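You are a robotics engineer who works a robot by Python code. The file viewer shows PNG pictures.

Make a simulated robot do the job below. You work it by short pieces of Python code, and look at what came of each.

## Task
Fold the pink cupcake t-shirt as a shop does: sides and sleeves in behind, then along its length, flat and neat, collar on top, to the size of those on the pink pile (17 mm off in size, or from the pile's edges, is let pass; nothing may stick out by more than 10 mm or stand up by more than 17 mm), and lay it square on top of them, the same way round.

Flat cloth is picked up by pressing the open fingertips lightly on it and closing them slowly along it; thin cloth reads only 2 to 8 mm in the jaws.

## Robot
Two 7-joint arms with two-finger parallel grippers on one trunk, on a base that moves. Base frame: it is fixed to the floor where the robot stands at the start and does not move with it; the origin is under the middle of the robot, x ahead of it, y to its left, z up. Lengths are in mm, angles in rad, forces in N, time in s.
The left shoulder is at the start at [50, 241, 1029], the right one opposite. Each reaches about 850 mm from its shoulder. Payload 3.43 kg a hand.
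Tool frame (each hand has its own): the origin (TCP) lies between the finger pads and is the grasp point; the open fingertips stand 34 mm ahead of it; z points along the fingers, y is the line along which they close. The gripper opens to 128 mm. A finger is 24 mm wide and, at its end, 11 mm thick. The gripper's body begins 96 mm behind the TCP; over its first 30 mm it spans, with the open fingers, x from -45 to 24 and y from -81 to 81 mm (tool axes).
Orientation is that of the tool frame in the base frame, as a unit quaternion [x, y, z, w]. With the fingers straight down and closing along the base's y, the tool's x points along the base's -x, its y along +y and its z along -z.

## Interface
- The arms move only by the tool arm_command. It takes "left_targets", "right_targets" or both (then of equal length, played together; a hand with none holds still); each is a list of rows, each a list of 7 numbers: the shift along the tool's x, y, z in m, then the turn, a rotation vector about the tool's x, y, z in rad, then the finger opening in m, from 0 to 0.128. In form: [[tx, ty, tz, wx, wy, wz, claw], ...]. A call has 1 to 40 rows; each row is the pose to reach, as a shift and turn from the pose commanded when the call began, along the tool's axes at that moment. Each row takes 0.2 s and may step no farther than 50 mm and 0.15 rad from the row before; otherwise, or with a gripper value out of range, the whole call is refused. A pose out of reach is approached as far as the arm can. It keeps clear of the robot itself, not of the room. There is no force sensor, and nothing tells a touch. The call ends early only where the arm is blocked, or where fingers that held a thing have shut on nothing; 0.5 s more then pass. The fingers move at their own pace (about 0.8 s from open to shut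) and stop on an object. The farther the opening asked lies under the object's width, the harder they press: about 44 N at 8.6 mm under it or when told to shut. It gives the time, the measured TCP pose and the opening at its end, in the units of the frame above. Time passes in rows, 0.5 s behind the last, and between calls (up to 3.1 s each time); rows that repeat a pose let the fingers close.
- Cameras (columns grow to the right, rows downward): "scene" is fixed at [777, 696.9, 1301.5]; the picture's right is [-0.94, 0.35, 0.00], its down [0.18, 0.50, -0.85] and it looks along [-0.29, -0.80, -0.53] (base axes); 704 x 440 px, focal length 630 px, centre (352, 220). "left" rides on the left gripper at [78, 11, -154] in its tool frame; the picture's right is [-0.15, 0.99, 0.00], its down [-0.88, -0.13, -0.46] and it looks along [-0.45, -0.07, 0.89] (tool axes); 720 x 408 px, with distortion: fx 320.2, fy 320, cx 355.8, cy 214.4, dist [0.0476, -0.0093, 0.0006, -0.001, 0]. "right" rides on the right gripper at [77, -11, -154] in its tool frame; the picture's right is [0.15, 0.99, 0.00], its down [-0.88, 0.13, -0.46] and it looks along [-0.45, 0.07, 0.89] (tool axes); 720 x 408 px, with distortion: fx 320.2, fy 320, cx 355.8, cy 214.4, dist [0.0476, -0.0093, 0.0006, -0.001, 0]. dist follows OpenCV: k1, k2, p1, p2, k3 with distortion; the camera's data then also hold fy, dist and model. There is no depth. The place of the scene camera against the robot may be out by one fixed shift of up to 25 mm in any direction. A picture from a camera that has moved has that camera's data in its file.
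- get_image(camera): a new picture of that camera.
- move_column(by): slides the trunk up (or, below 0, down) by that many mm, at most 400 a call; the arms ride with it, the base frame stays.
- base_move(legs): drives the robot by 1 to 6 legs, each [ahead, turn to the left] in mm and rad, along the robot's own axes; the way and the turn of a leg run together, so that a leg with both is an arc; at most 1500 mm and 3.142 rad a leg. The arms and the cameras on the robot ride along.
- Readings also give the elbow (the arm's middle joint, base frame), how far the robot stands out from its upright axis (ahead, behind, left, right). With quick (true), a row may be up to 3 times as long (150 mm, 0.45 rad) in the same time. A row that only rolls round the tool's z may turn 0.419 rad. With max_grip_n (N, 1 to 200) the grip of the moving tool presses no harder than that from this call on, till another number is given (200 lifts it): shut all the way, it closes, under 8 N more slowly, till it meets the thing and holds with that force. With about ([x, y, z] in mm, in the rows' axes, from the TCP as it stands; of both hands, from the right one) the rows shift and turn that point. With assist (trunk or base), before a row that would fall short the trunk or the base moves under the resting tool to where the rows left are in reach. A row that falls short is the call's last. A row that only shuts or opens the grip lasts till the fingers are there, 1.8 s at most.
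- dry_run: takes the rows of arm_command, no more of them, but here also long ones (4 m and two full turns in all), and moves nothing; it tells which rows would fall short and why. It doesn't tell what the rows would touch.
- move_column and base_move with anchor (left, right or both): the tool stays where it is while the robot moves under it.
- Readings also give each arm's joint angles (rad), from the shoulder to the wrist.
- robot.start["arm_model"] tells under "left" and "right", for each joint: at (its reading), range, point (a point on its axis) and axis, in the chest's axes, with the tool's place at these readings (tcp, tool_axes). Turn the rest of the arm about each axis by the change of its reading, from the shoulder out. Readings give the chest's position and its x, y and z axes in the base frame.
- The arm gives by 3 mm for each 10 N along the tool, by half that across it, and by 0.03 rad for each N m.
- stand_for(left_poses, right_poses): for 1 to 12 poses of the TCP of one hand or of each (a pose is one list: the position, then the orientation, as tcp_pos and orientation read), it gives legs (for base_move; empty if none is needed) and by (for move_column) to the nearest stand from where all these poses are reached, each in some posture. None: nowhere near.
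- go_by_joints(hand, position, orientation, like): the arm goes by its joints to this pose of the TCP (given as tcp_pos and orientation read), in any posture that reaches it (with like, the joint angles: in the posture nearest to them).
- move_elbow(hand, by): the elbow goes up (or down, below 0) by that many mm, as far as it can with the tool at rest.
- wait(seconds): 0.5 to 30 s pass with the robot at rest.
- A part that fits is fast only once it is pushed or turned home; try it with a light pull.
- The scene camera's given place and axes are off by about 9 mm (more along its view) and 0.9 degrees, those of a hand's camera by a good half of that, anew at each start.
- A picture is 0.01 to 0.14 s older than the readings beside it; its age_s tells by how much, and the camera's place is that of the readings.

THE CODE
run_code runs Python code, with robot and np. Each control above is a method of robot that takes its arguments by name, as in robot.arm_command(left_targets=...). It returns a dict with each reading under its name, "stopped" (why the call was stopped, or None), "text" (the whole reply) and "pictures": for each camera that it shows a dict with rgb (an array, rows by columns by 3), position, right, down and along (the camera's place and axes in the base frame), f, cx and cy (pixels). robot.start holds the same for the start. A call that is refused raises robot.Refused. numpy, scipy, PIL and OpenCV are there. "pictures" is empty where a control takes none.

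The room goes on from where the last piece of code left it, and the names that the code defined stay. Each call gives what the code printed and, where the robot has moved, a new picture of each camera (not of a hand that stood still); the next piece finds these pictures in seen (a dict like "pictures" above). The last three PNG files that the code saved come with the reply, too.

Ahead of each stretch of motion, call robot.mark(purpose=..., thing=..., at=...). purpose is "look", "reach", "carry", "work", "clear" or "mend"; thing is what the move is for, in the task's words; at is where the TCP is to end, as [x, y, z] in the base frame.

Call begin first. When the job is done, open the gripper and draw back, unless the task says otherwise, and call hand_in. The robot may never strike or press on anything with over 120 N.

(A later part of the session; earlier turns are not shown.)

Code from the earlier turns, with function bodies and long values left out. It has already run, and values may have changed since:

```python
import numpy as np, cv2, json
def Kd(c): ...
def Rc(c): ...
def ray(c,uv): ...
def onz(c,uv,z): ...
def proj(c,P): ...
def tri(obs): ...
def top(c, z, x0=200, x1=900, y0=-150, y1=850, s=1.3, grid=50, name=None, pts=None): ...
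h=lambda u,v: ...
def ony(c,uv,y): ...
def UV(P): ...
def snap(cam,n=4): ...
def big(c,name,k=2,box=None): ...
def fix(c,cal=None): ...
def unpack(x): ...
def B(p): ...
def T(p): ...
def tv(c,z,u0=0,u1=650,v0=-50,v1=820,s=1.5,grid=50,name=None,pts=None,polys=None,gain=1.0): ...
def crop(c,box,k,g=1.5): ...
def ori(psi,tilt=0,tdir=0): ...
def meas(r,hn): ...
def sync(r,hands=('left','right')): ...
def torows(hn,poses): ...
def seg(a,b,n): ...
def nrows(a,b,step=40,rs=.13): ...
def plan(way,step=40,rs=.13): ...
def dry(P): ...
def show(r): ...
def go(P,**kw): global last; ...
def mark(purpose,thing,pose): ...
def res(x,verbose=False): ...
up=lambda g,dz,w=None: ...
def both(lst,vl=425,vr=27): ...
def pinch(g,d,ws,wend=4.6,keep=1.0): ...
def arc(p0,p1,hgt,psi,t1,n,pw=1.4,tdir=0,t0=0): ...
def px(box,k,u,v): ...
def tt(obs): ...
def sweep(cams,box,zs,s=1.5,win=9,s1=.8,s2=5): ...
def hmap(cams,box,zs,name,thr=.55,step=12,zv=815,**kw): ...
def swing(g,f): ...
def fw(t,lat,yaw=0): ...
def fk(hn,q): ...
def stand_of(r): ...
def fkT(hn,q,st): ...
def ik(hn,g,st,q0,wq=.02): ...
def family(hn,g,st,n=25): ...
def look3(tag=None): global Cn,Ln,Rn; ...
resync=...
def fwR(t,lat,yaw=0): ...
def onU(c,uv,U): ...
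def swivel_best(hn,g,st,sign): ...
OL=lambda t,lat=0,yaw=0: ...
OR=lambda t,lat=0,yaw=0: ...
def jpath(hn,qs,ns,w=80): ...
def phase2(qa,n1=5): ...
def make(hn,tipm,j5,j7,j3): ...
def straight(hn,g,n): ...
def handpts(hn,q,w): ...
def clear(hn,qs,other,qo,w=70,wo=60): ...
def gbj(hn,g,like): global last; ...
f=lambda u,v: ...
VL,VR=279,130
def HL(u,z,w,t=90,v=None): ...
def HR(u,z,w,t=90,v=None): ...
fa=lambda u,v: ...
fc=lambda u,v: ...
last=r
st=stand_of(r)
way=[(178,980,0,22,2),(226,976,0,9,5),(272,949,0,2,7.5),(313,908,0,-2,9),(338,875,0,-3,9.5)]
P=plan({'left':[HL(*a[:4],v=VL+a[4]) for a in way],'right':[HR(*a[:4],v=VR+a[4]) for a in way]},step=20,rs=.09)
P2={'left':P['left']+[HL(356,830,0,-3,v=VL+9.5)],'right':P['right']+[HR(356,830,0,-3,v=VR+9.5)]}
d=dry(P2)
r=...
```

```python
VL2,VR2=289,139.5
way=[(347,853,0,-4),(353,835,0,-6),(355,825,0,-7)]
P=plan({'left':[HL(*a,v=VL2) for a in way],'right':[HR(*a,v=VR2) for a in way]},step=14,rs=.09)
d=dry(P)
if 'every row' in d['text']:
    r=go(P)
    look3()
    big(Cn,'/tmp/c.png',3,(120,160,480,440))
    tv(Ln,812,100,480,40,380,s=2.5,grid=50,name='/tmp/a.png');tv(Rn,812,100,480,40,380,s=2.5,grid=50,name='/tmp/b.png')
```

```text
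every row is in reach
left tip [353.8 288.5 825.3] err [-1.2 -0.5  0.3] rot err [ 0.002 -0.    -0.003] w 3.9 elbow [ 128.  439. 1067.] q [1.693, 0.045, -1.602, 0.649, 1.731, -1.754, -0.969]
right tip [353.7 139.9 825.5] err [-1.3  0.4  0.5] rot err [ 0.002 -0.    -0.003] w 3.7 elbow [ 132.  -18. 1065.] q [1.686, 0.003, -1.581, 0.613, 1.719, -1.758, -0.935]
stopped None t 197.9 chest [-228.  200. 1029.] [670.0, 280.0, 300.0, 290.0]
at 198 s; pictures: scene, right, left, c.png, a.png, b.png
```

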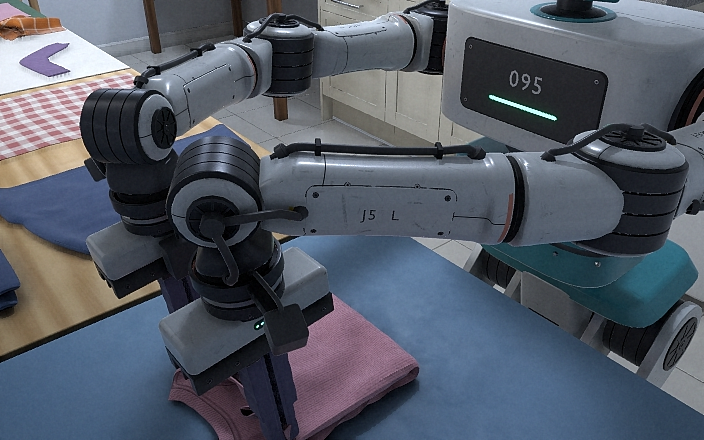

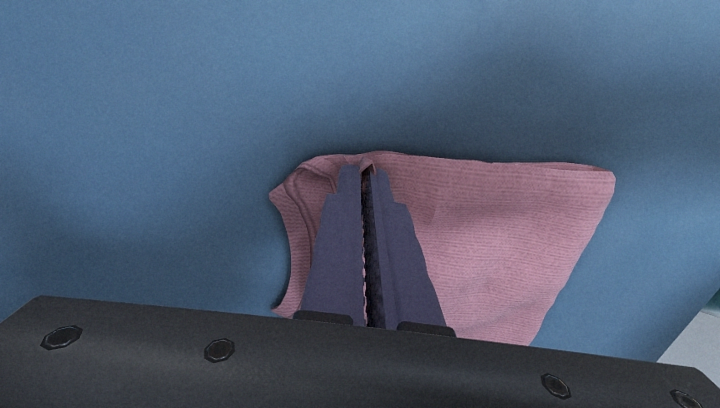

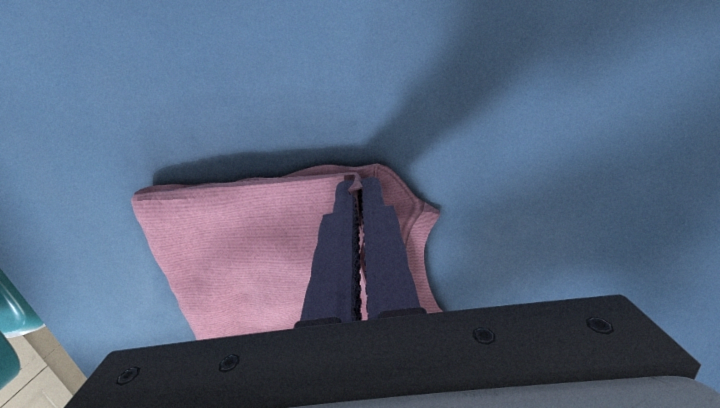

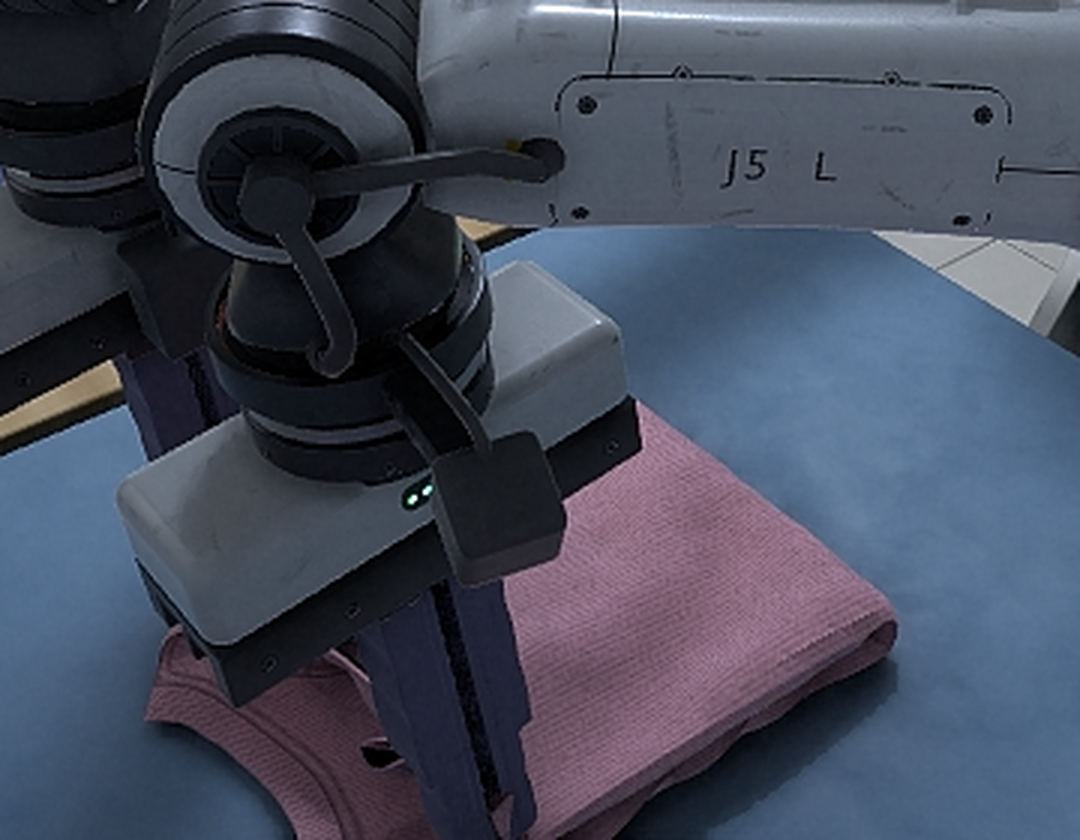

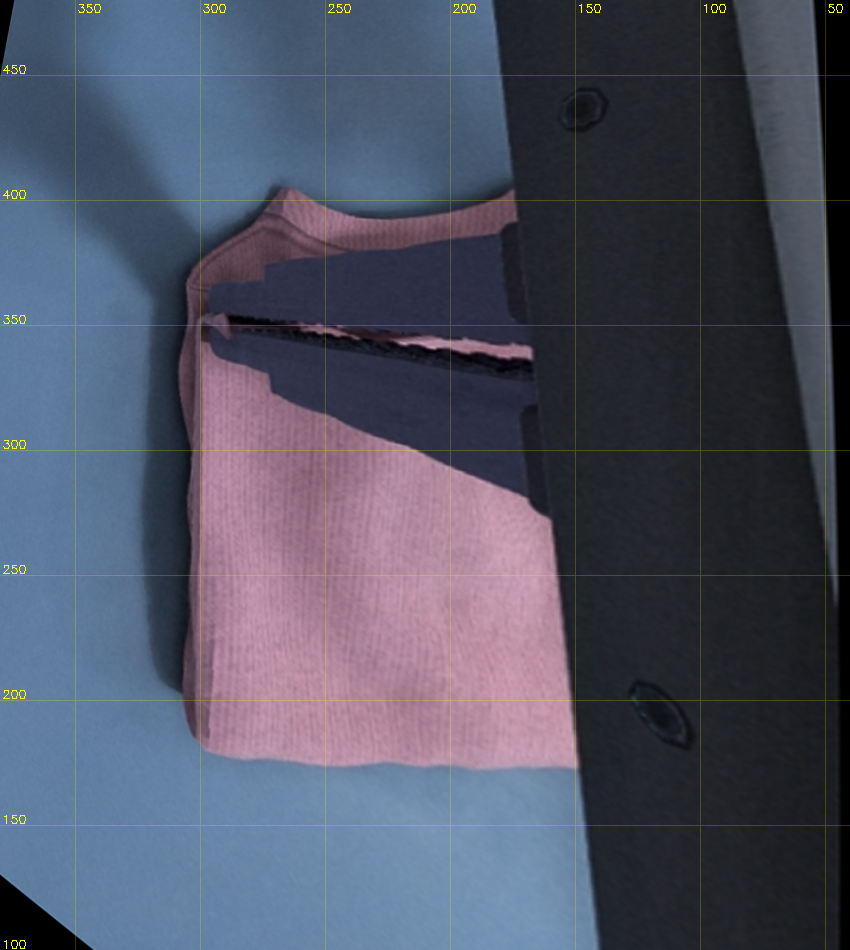

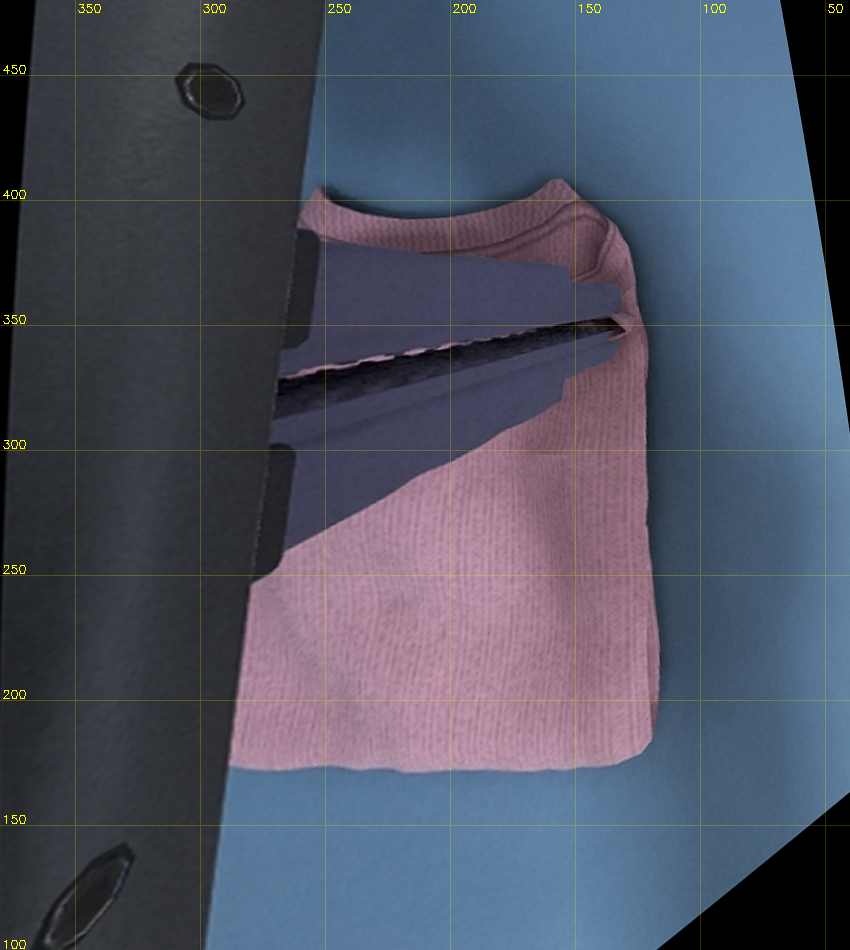

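```python
way=[(359,829,0,-5),(361,830,0,-4),(362,830,32,-4),(363,830,32,-3.5),(364,831,32,-3),(371,833,32,-1),(379,838,32,1),(380,856,32,2),(365,885,50,3),(335,915,80,3),(305,930,96,2)]
P={'left':[HL(*a,v=VL2) for a in way],'right':[HR(*a,v=VR2) for a in way]}
d=dry(P)
if 'every row' in d['text']:
    r=go({k:v[:2] for k,v in P.items()})
    mark('clear','hem of the pink cupcake t-shirt',P['left'][-1])
    r=go({k:v[2:] for k,v in P.items()})
    look3()
    big(Cn,'/tmp/c.png',3,(120,200,480,440))
    tv(Ln,818,100,480,40,380,s=2.5,grid=50,name='/tmp/a.png');tv(Rn,818,100,480,40,380,s=2.5,grid=50,name='/tmp/b.png')
```

```text
every row is in reach
left tip [359.8 288.5 830.1] err [-1.2 -0.5  0.1] rot err [-0.     0.003 -0.   ] w 3.9 elbow [ 127.  449. 1075.] q [1.721, 0.079, -1.642, 0.721, 1.758, -1.703, -0.937]
right tip [360.8 139.9 830.8] err [-0.2  0.4  0.8] rot err [ 0.005 -0.    -0.001] w 3.7 elbow [ 132.  -29. 1069.] q [1.698, 0.037, -1.578, 0.686, 1.7, -1.721, -0.901]
stopped None t 199.2 chest [-228.  200. 1030.] [670.0, 280.0, 310.0, 300.0]
left tip [304.4 289.2 930.3] err [-0.6  0.2  0.3] rot err [-0.003  0.001 -0.002] w 96.1 elbow [ 104.  512. 1132.] q [1.916, 0.283, -1.571, 1.189, 1.822, -1.758, -0.654]
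right tip [304.  139.8 930.1] err [-1.   0.3  0.1] rot err [-0.006  0.001 -0.002] w 96.2 elbow [ 115.  -88. 1127.] q [1.892, 0.23, -1.524, 1.157, 1.782, -1.787, -0.602]
stopped None t 202.2 chest [-228.  200. 1029.] [600.0, 280.0, 370.0, 360.0]
at 202 s; pictures: scene, right, left, c.png, a.png, b.png
```

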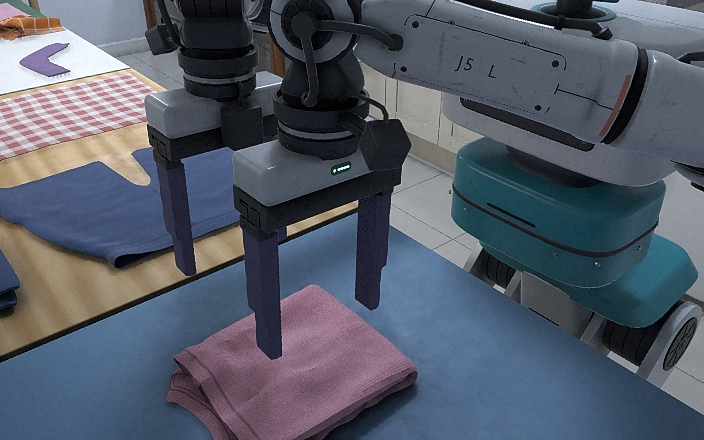

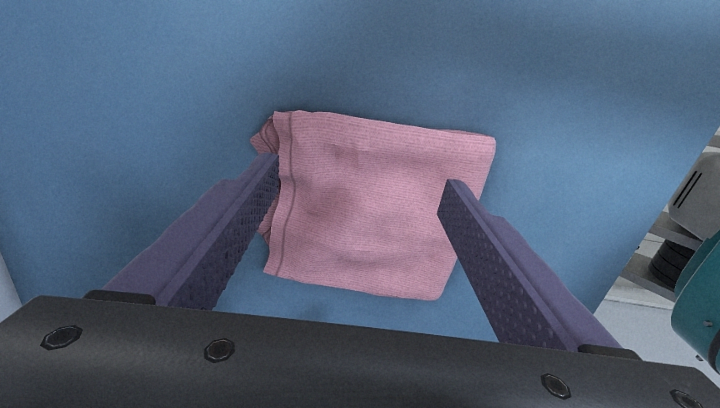

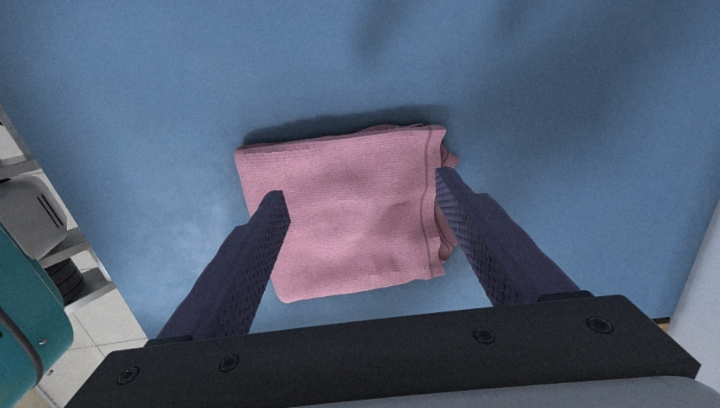

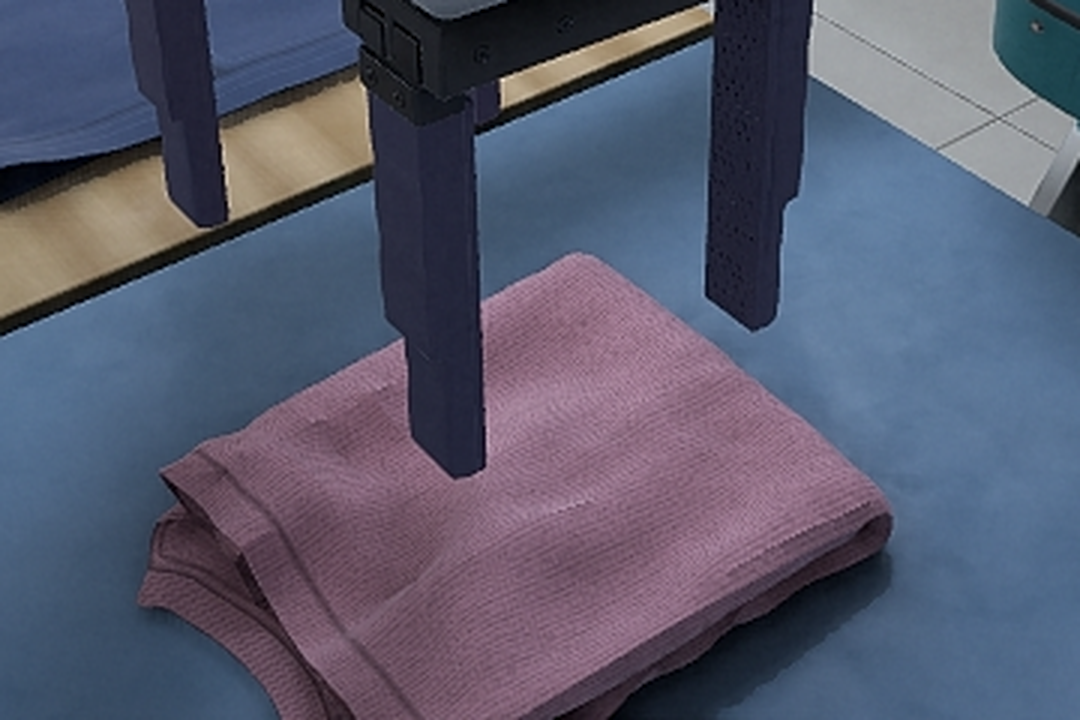

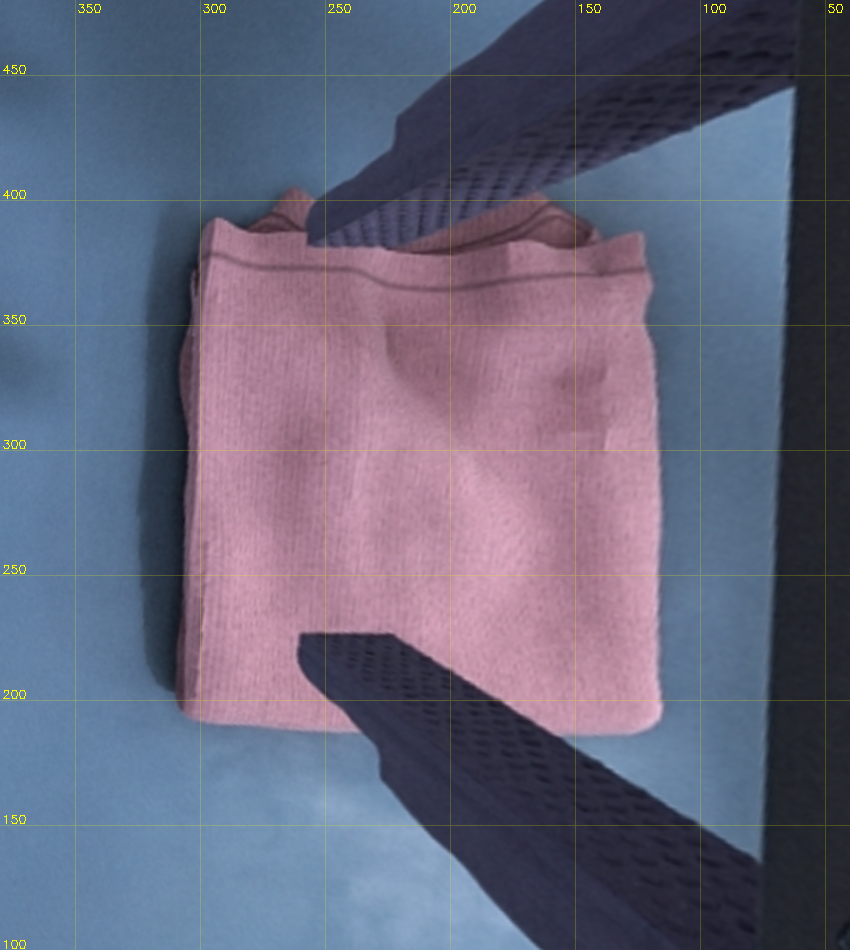

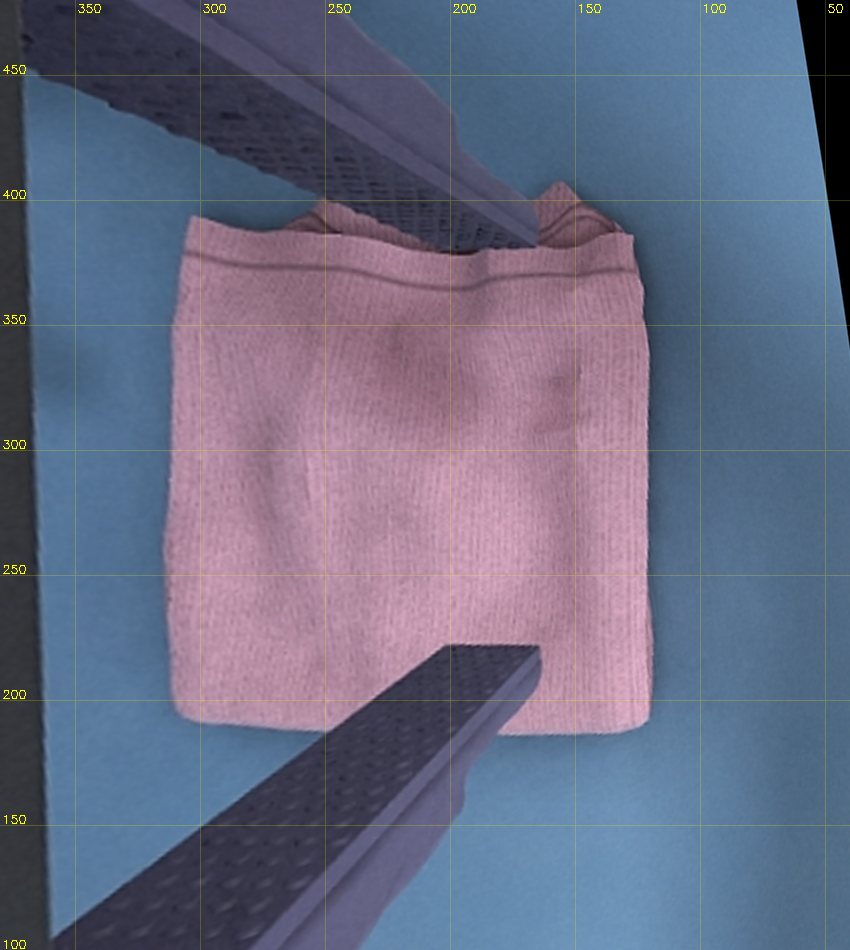

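```python
H=hmap([Ln,Rn],(180,410,110,320),np.arange(802,850,1.0),'/tmp/h.png')
big(Ln,'/tmp/a.png',4,(220,100,480,320));big(Rn,'/tmp/b.png',4,(240,95,510,315))
```

```text
at 202 s; pictures: h.png, a.png, b.png
```

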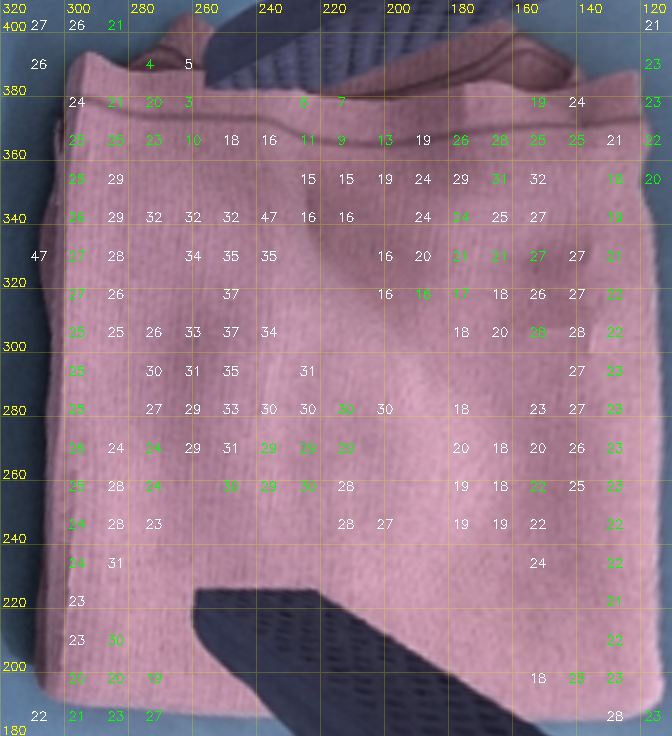

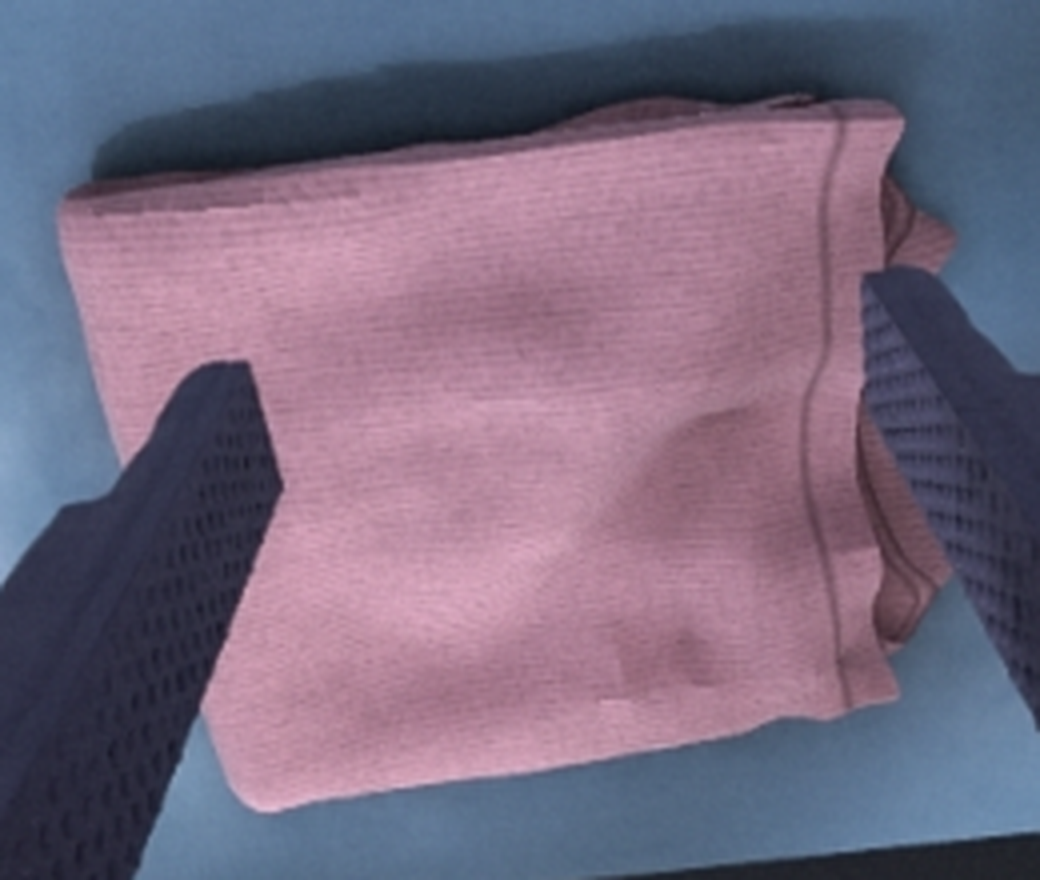

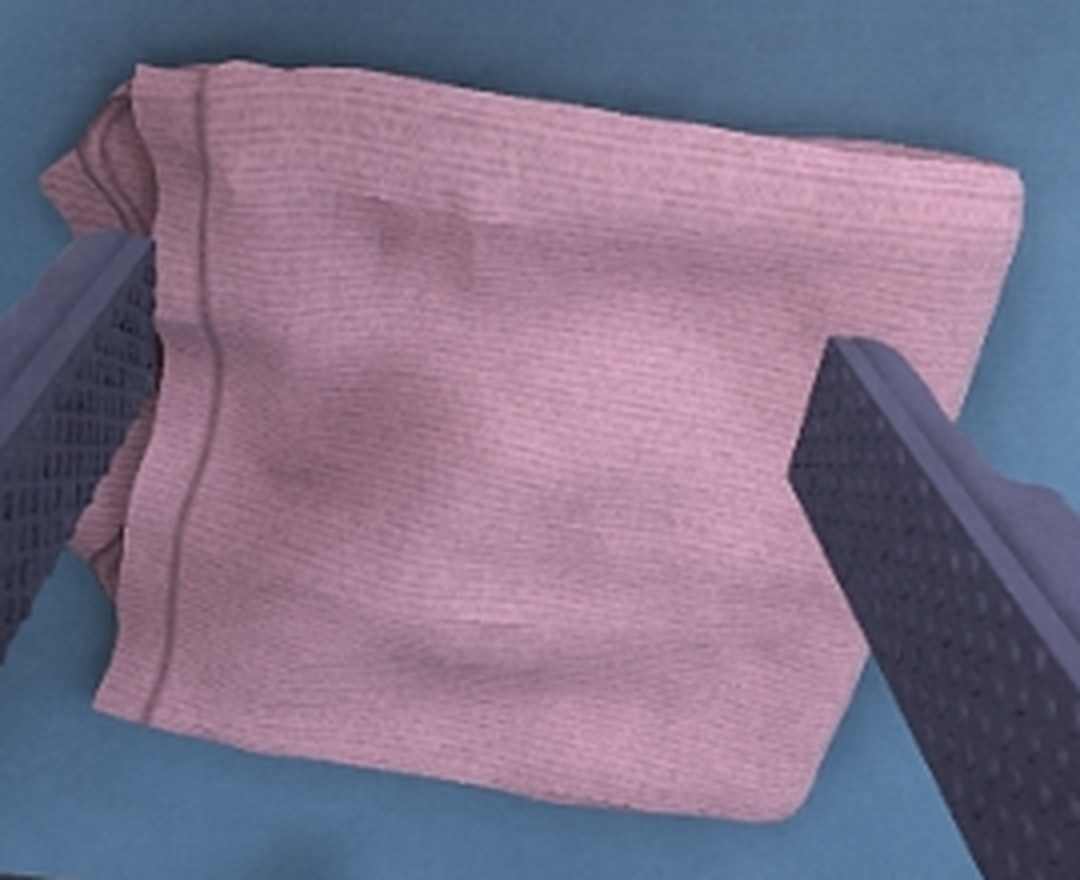

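```python
def sh(c,h,z):
    a=np.radians(h);f=np.array([np.cos(a),np.sin(a),0]);l=np.array([-np.sin(a),np.cos(a),0]);c=np.array([c[0],c[1],z],float)
    return c+50*f+241*l,c+50*f-241*l
def wrist(g): return np.array(g[0],float)-270*g[1].as_matrix()[:,2]
for lat in (12,20):
  for cV,h in [(300,30),(330,20),(360,15),(380,10),(400,5),(400,15),(370,20),(400,20)]:
    cU=-218-150*np.sin(np.radians(h))+145*(1-np.cos(np.radians(h)))+30*(h>12)
    SL,SR=sh((cU,cV),h,1080)
    tl=min(t for t in range(0,90) if np.linalg.norm(wrist(((452,707,860),OL(t,lat),0))-SL)<595 or t==89)
    tr=min(t for t in range(0,90) if np.linalg.norm(wrist(((452,577,860),OR(t,lat),0))-SR)<595 or t==89)
    WL=wrist(((265,707,1040),OL(15,lat),0));SL2=sh((cU,cV),h,1130)[0];d=np.linalg.norm(WL-SL2);rad=np.sqrt(max(308**2-(d/2)**2,0))
    print(lat,cV,h,round(cU),'tilt needed',tl,tr,'SL',SL.round(),'touch d',round(d),'max elbow V',round((WL[1]+SL2[1])/2+rad))
import glob;print(sorted(glob.glob('/tmp/*.png'))[:80])
```

```text
12 300 30 -244 tilt needed 47 22 SL [-321.  534. 1080.] touch d 556 max elbow V 725
12 330 20 -231 tilt needed 30 26 SL [-266.  574. 1080.] touch d 497 max elbow V 794
12 360 15 -222 tilt needed 22 24 SL [-236.  606. 1080.] touch d 465 max elbow V 830
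12 380 10 -242 tilt needed 21 32 SL [-234.  626. 1080.] touch d 462 max elbow V 842
12 400 5 -231 tilt needed 14 31 SL [-202.  644. 1080.] touch d 431 max elbow V 868
12 400 15 -222 tilt needed 21 17 SL [-236.  646. 1080.] touch d 463 max elbow V 851
12 370 20 -231 tilt needed 29 18 SL [-266.  614. 1080.] touch d 493 max elbow V 817
12 400 20 -231 tilt needed 28 14 SL [-266.  644. 1080.] touch d 491 max elbow V 833
20 300 30 -244 tilt needed 47 15 SL [-321.  534. 1080.] touch d 549 max elbow V 714
20 330 20 -231 tilt needed 30 20 SL [-266.  574. 1080.] touch d 492 max elbow V 779
20 360 15 -222 tilt needed 22 19 SL [-236.  606. 1080.] touch d 462 max elbow V 814
20 380 10 -242 tilt needed 22 26 SL [-234.  626. 1080.] touch d 461 max elbow V 825
20 400 5 -231 tilt needed 14 26 SL [-202.  644. 1080.] touch d 431 max elbow V 850
20 400 15 -222 tilt needed 22 13 SL [-236.  646. 1080.] touch d 463 max elbow V 833
20 370 20 -231 tilt needed 30 13 SL [-266.  614. 1080.] touch d 490 max elbow V 800
20 400 20 -231 tilt needed 30 9 SL [-266.  644. 1080.] touch d 491 max elbow V 815
['/tmp/a.png', '/tmp/b.png', '/tmp/c.png', '/tmp/h.png', '/tmp/now_C.png', '/tmp/now_L.png', '/tmp/now_R.png']
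at 202 s; pictures: none, as the robot has not moved
```

```python
st=stand_of(last)
def SLp(u,dv,z,w=72): return ((u,252+dv,z),OL(0,-4),w)
def SRp(u,dv,z,w=72): return ((u,140+dv,z),OR(0,4),w)
for DV in (120,60,0):
    way=[(290,0,870),(288,0,825),(288,0,809),(288-217,DV,809)]
    P=plan({'left':[SLp(*a) for a in way],'right':[SRp(*a) for a in way]},step=[30,20,8,18],rs=.09)
    print(DV,len(P['left']))
    for hn in P:
        q=np.array(last[hn+'_joint angles'])
        for g in P[hn]: q,e1,e2=ik(hn,g,st,q)
        print(hn,np.round(q,2),round(e1,1),round(e2,3),np.round(fkT(hn,q,st)[2][3]))
    d=dry(P)
```

```text
120 22
left [ 1.8   0.95 -1.61  2.39  1.78 -1.51 -0.15] 0.0 0.0 [   8.  685. 1073.]
right [ 1.74  0.12 -1.55  1.94  1.72 -1.48  0.27] 0.0 0.0 [ 130.  -54. 1082.]
every row is in reach
60 21
left [ 1.8   0.71 -1.6   2.32  1.77 -1.47  0.03] 0.0 0.0 [  59.  631. 1084.]
right [ 1.74  0.32 -1.55  2.11  1.73 -1.48  0.24] 0.0 0.0 [ 122. -115. 1080.]
every row is in reach
0 21
left [ 1.79  0.48 -1.6   2.22  1.77 -1.44  0.15] 0.0 0.0 [  95.  570. 1092.]
right [ 1.74  0.53 -1.55  2.25  1.74 -1.5   0.16] 0.0 0.0 [  99. -178. 1076.]
every row is in reach
at 202 s; pictures: scene
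```

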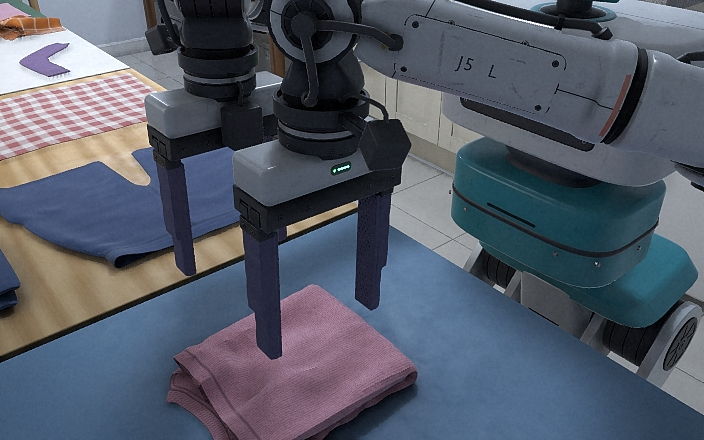

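```python
way=[(290,0,870),(288,0,836),(288,0,816),(288,0,810.5)]
P=plan({'left':[SLp(*a) for a in way],'right':[SRp(*a) for a in way]},step=[24,18,10,4],rs=.09)
mark('reach','folded pink cupcake t-shirt',P['left'][-1])
r=go(P)
look3()
big(Cn,'/tmp/c.png',3,(120,200,480,440))
tv(Ln,820,100,480,40,380,s=2.5,grid=50,name='/tmp/a.png');tv(Rn,820,100,480,40,380,s=2.5,grid=50,name='/tmp/b.png')
```

```text
left tip [287.2 251.2 812.5] err [-0.8 -0.8  2. ] rot err [-0.001 -0.001 -0.002] w 72.1 elbow [ 117.  517. 1072.] q [1.719, 0.302, -1.625, 1.349, 1.747, -1.532, -0.538]
right tip [287.4 139.6 811.4] err [-0.6 -0.4  0.9] rot err [-0.004  0.    -0.003] w 72.1 elbow [ 120. -127. 1063.] q [1.689, 0.358, -1.581, 1.393, 1.709, -1.564, -0.52]
stopped None t 205.1 chest [-228.  200. 1028.] [580.0, 280.0, 380.0, 390.0]
at 206 s; pictures: scene, right, left, c.png, a.png, b.png
```

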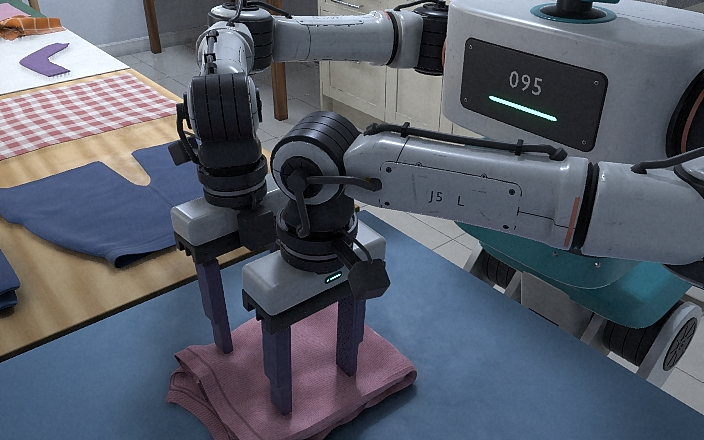

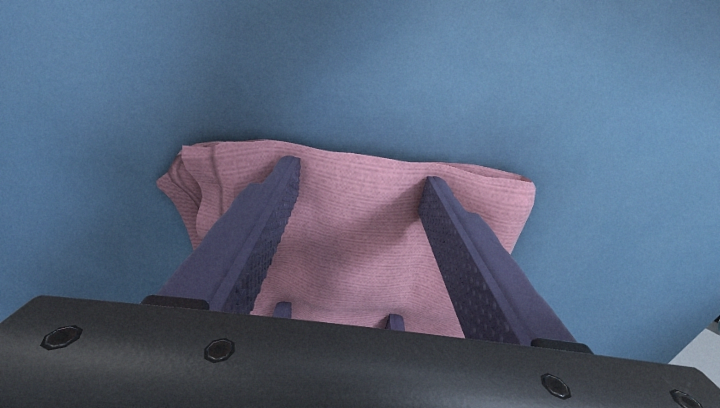

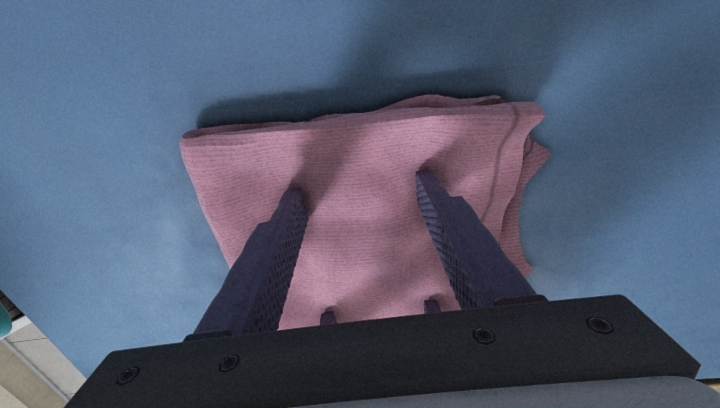

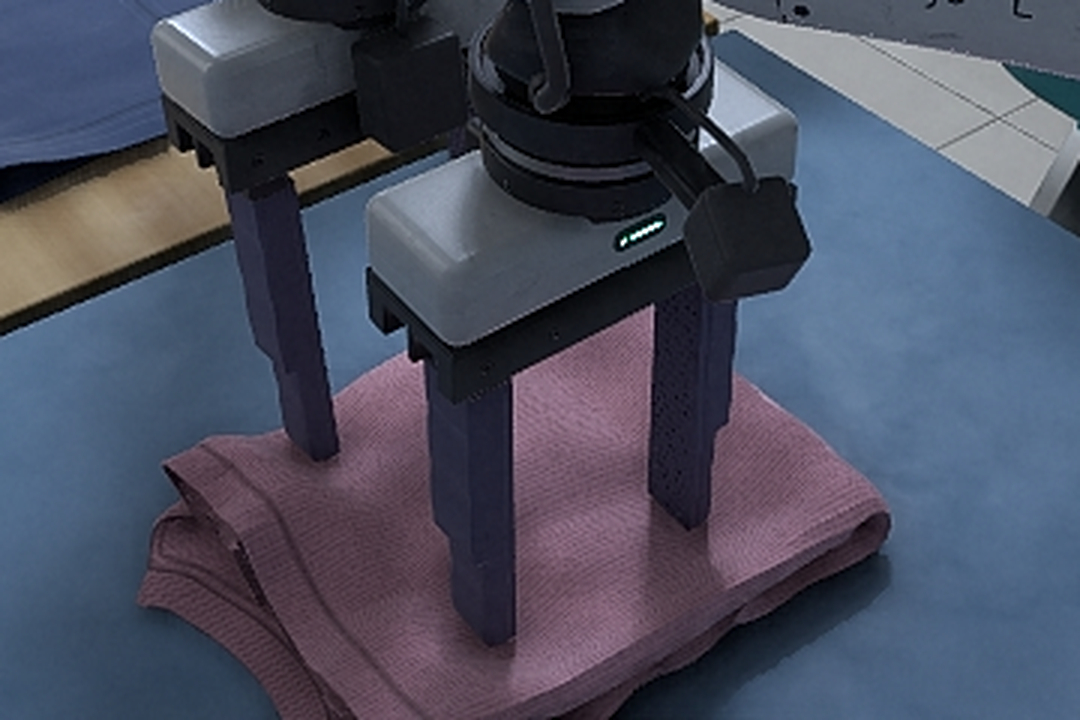

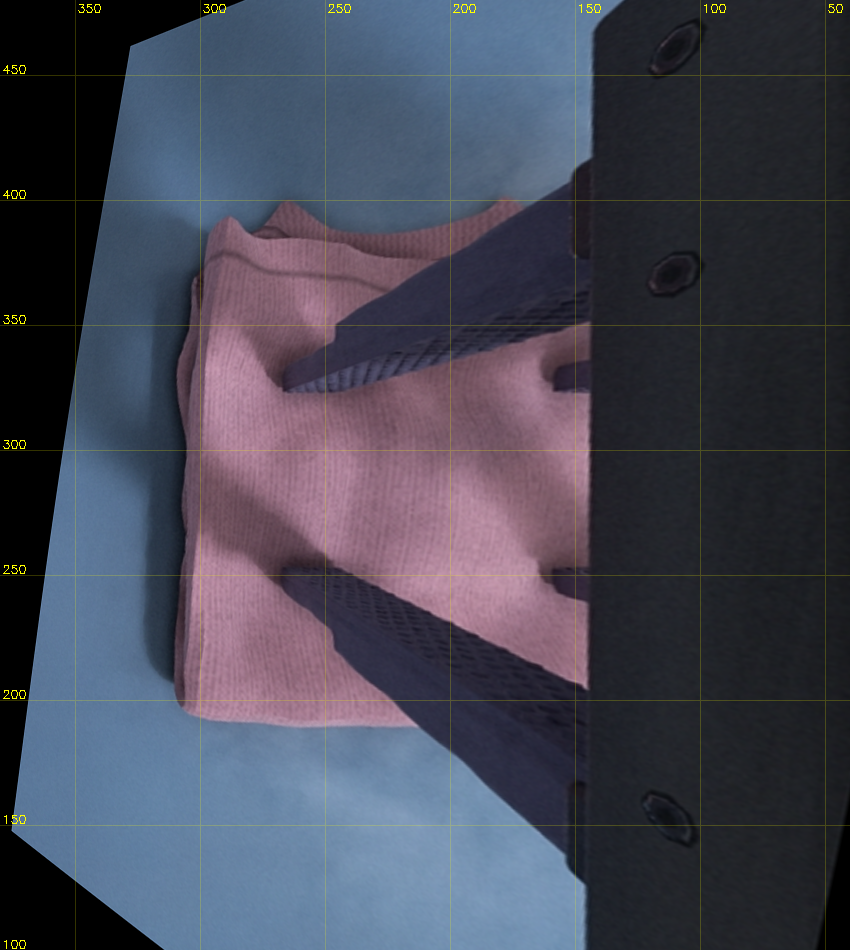

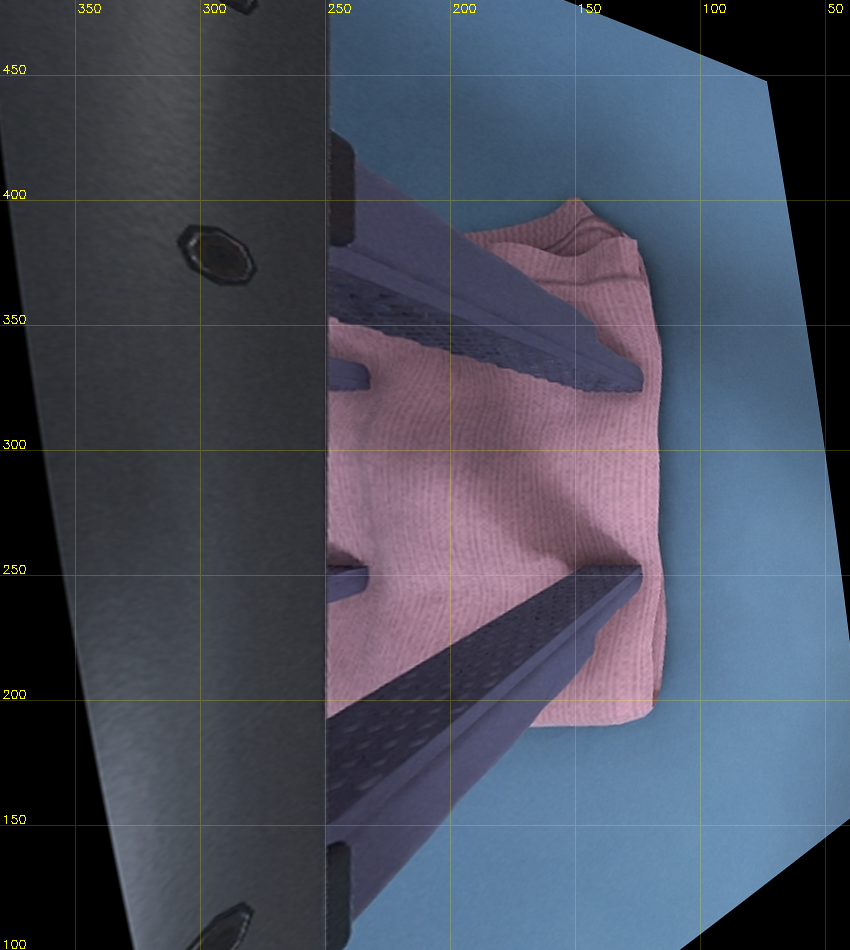

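```python
DV=90
def SS(f): return SLp(288-220*f,DV*f,810.5),SRp(288-220*f,DV*f,809.7)
fs=[0.02,0.06,0.12,0.19,0.26,0.33,0.39,0.42]
P={'left':[SS(f)[0] for f in fs],'right':[SS(f)[1] for f in fs]}
mark('work','slide the folded pink cupcake t-shirt to the table edge',SS(1)[0])
r=go(P)
look3()
big(Cn,'/tmp/c.png',3,(220,200,620,440))
tv(Ln,820,50,400,80,420,s=2.5,grid=50,name='/tmp/a.png');tv(Rn,820,50,400,80,420,s=2.5,grid=50,name='/tmp/b.png')
```

```text
left tip [195.1 289.  812.2] err [-0.5 -0.8  1.7] rot err [-0.001 -0.004 -0.   ] w 72.1 elbow [  89.  589. 1077.] q [1.751, 0.55, -1.62, 1.84, 1.747, -1.506, -0.295]
right tip [195.6 177.8 810.4] err [-0.  -0.   0.7] rot err [-0.003 -0.001 -0.003] w 72.1 elbow [ 119. -130. 1070.] q [1.709, 0.368, -1.576, 1.737, 1.717, -1.529, -0.187]
stopped None t 207.6 chest [-228.  200. 1029.] [490.0, 280.0, 440.0, 390.0]
at 208 s; pictures: scene, right, left, c.png, a.png, b.png
```

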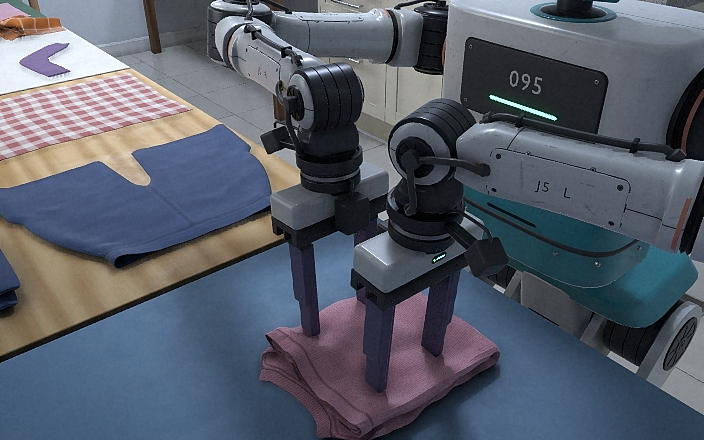

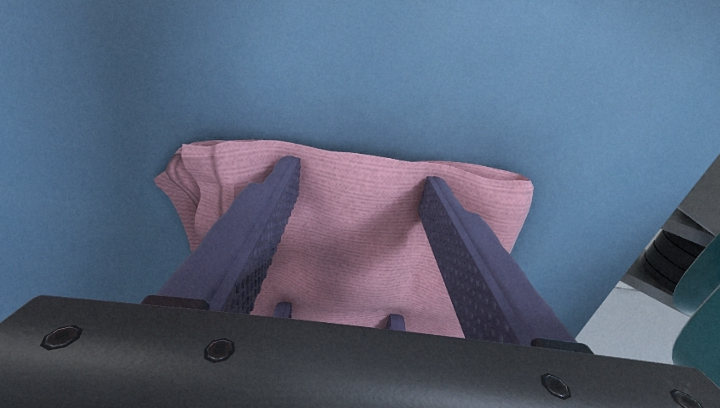

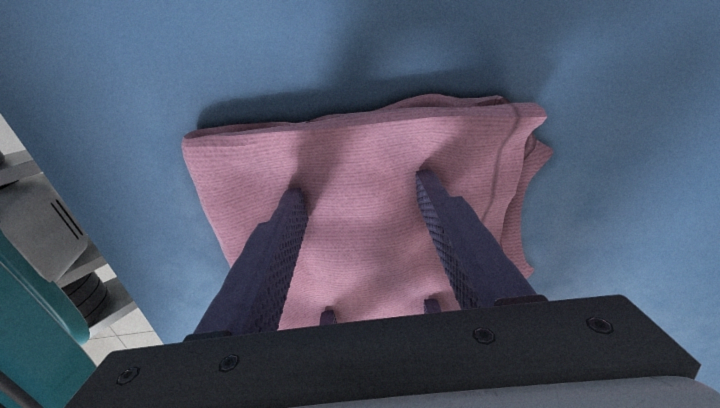

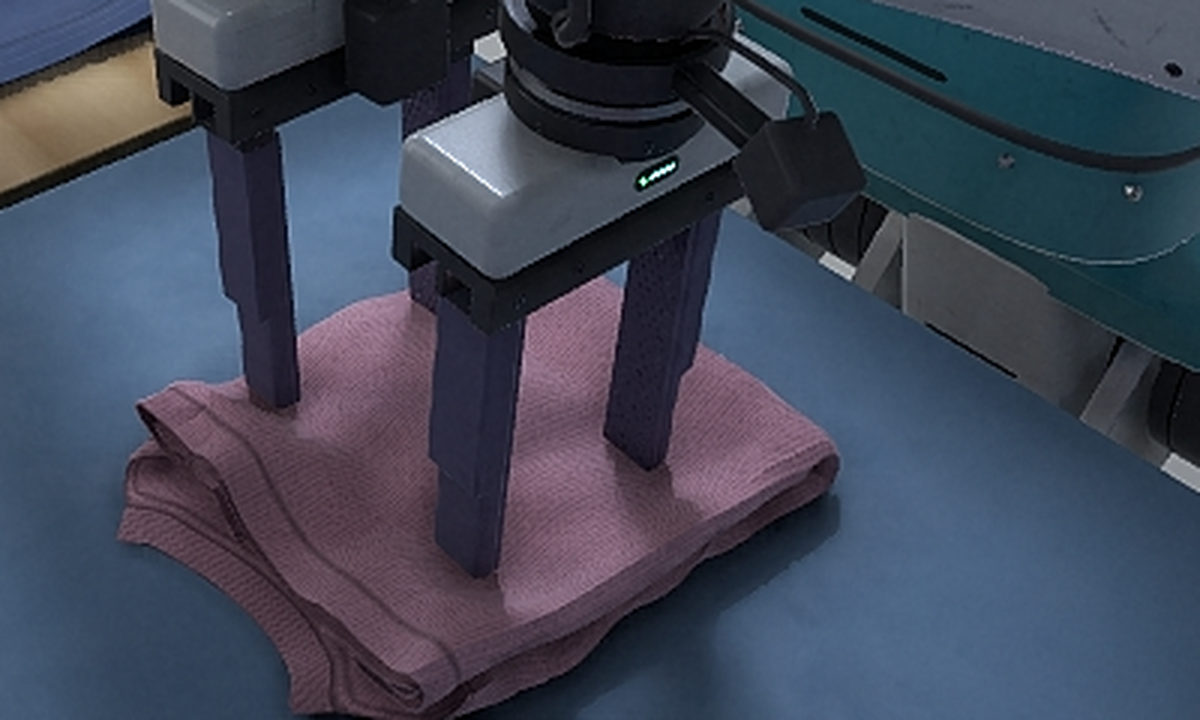

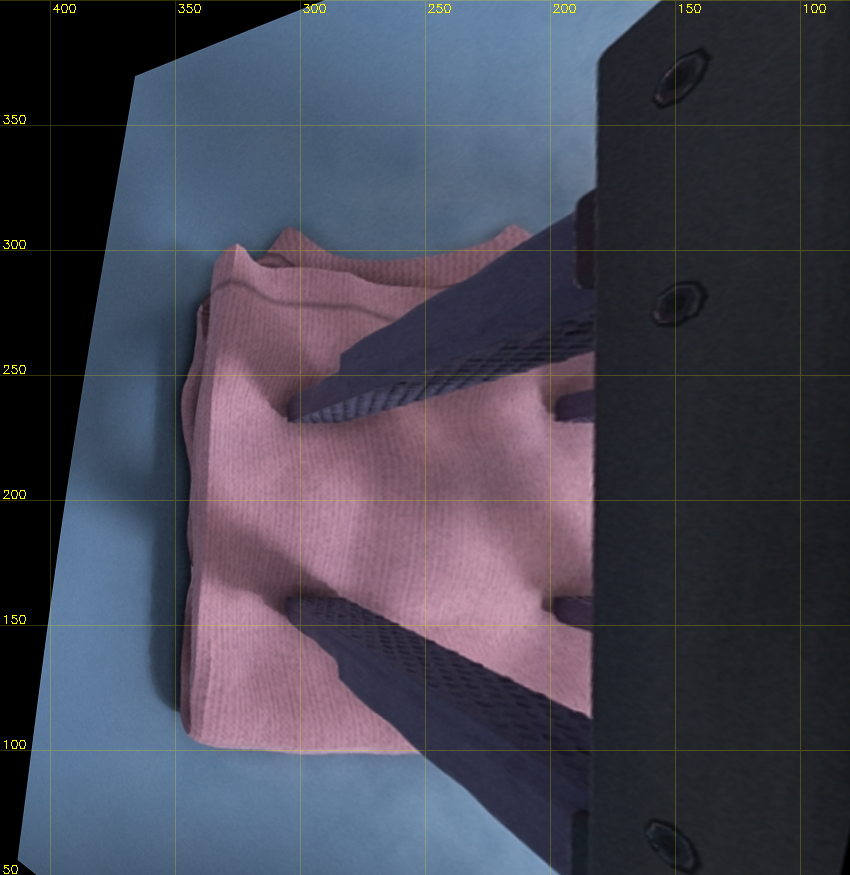

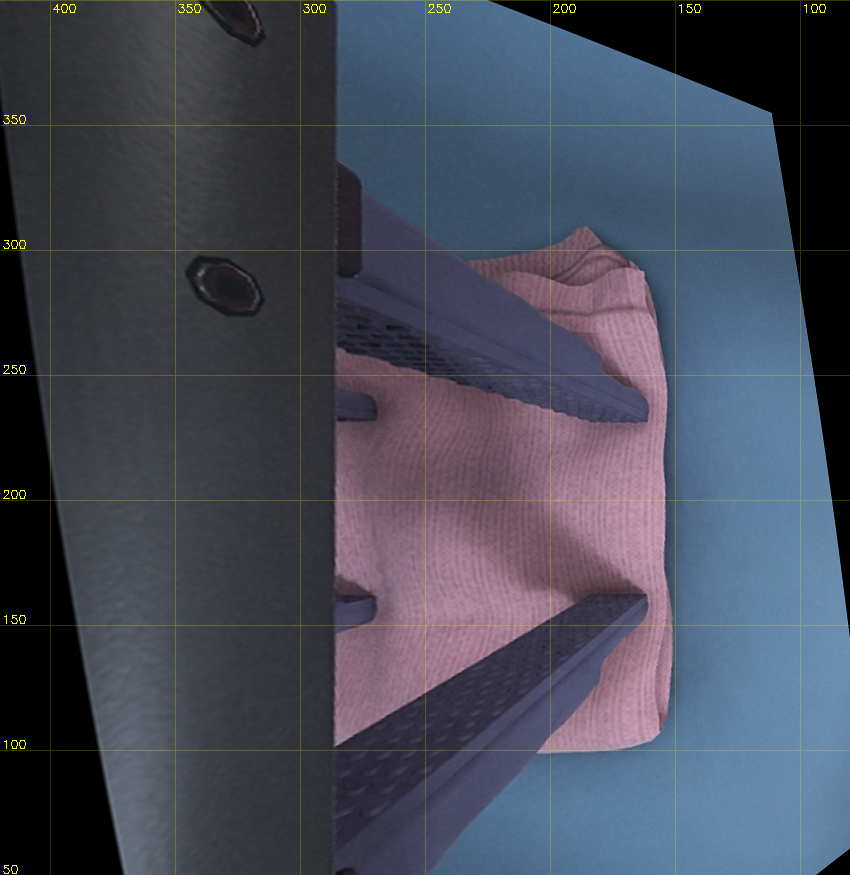

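```python
fs=[0.45,0.51,0.58,0.65,0.72,0.79,0.86,0.92,0.97,1.0,1.005]
P={'left':[SS(f)[0] for f in fs],'right':[SS(f)[1] for f in fs]}
d=dry(P)
if 'every row' in d['text']:
    r=go(P)
    way=[(67,DV,822),(67,DV,850),(67,DV,890),(67,DV,915)]
    P={'left':[SLp(*a) for a in way],'right':[SRp(*a) for a in way]}
    mark('clear','folded pink cupcake t-shirt',P['left'][-1])
    d=dry(P)
    if 'every row' in d['text']: r=go(P)
    look3()
    big(Cn,'/tmp/c.png',3,(320,220,704,440))
    H=hmap([Ln,Rn],(-45,200,195,410),np.arange(795,850,1.0),'/tmp/h.png',zv=822)
    tv(Rn,820,-80,260,140,460,s=2.5,grid=50,name='/tmp/b.png')
```

```text
every row is in reach
left tip [ 66.5 341.5 812.3] err [-0.4 -0.9  1.8] rot err [ 0.001 -0.002 -0.   ] w 72.1 elbow [  35.  659. 1080.] q [1.801, 0.831, -1.592, 2.377, 1.787, -1.494, -0.038]
right tip [ 66.6 230.  810.4] err [-0.3 -0.4  0.7] rot err [-0.005 -0.001 -0.003] w 72.1 elbow [ 127.  -82. 1084.] q [1.749, 0.208, -1.548, 2.039, 1.735, -1.482, 0.274]
stopped None t 210.2 chest [-228.  200. 1029.] [410.0, 280.0, 520.0, 340.0]
every row is in reach
left tip [ 66.1 341.9 915.3] err [-0.9 -0.1  0.3] rot err [ 0.003  0.001 -0.002] w 72.1 elbow [  26.  653. 1127.] q [1.991, 0.799, -1.419, 2.238, 2.094, -1.663, -0.08]
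right tip [ 66.5 230.  915.7] err [-0.5 -0.   0.7] rot err [-0.005 -0.001 -0.003] w 72.1 elbow [ 115.  -80. 1134.] q [1.901, 0.199, -1.351, 1.92, 1.962, -1.653, 0.227]
stopped None t 212.0 chest [-228.  200. 1030.] [400.0, 280.0, 510.0, 340.0]
at 212 s; pictures: scene, right, left, c.png, h.png, b.png
```

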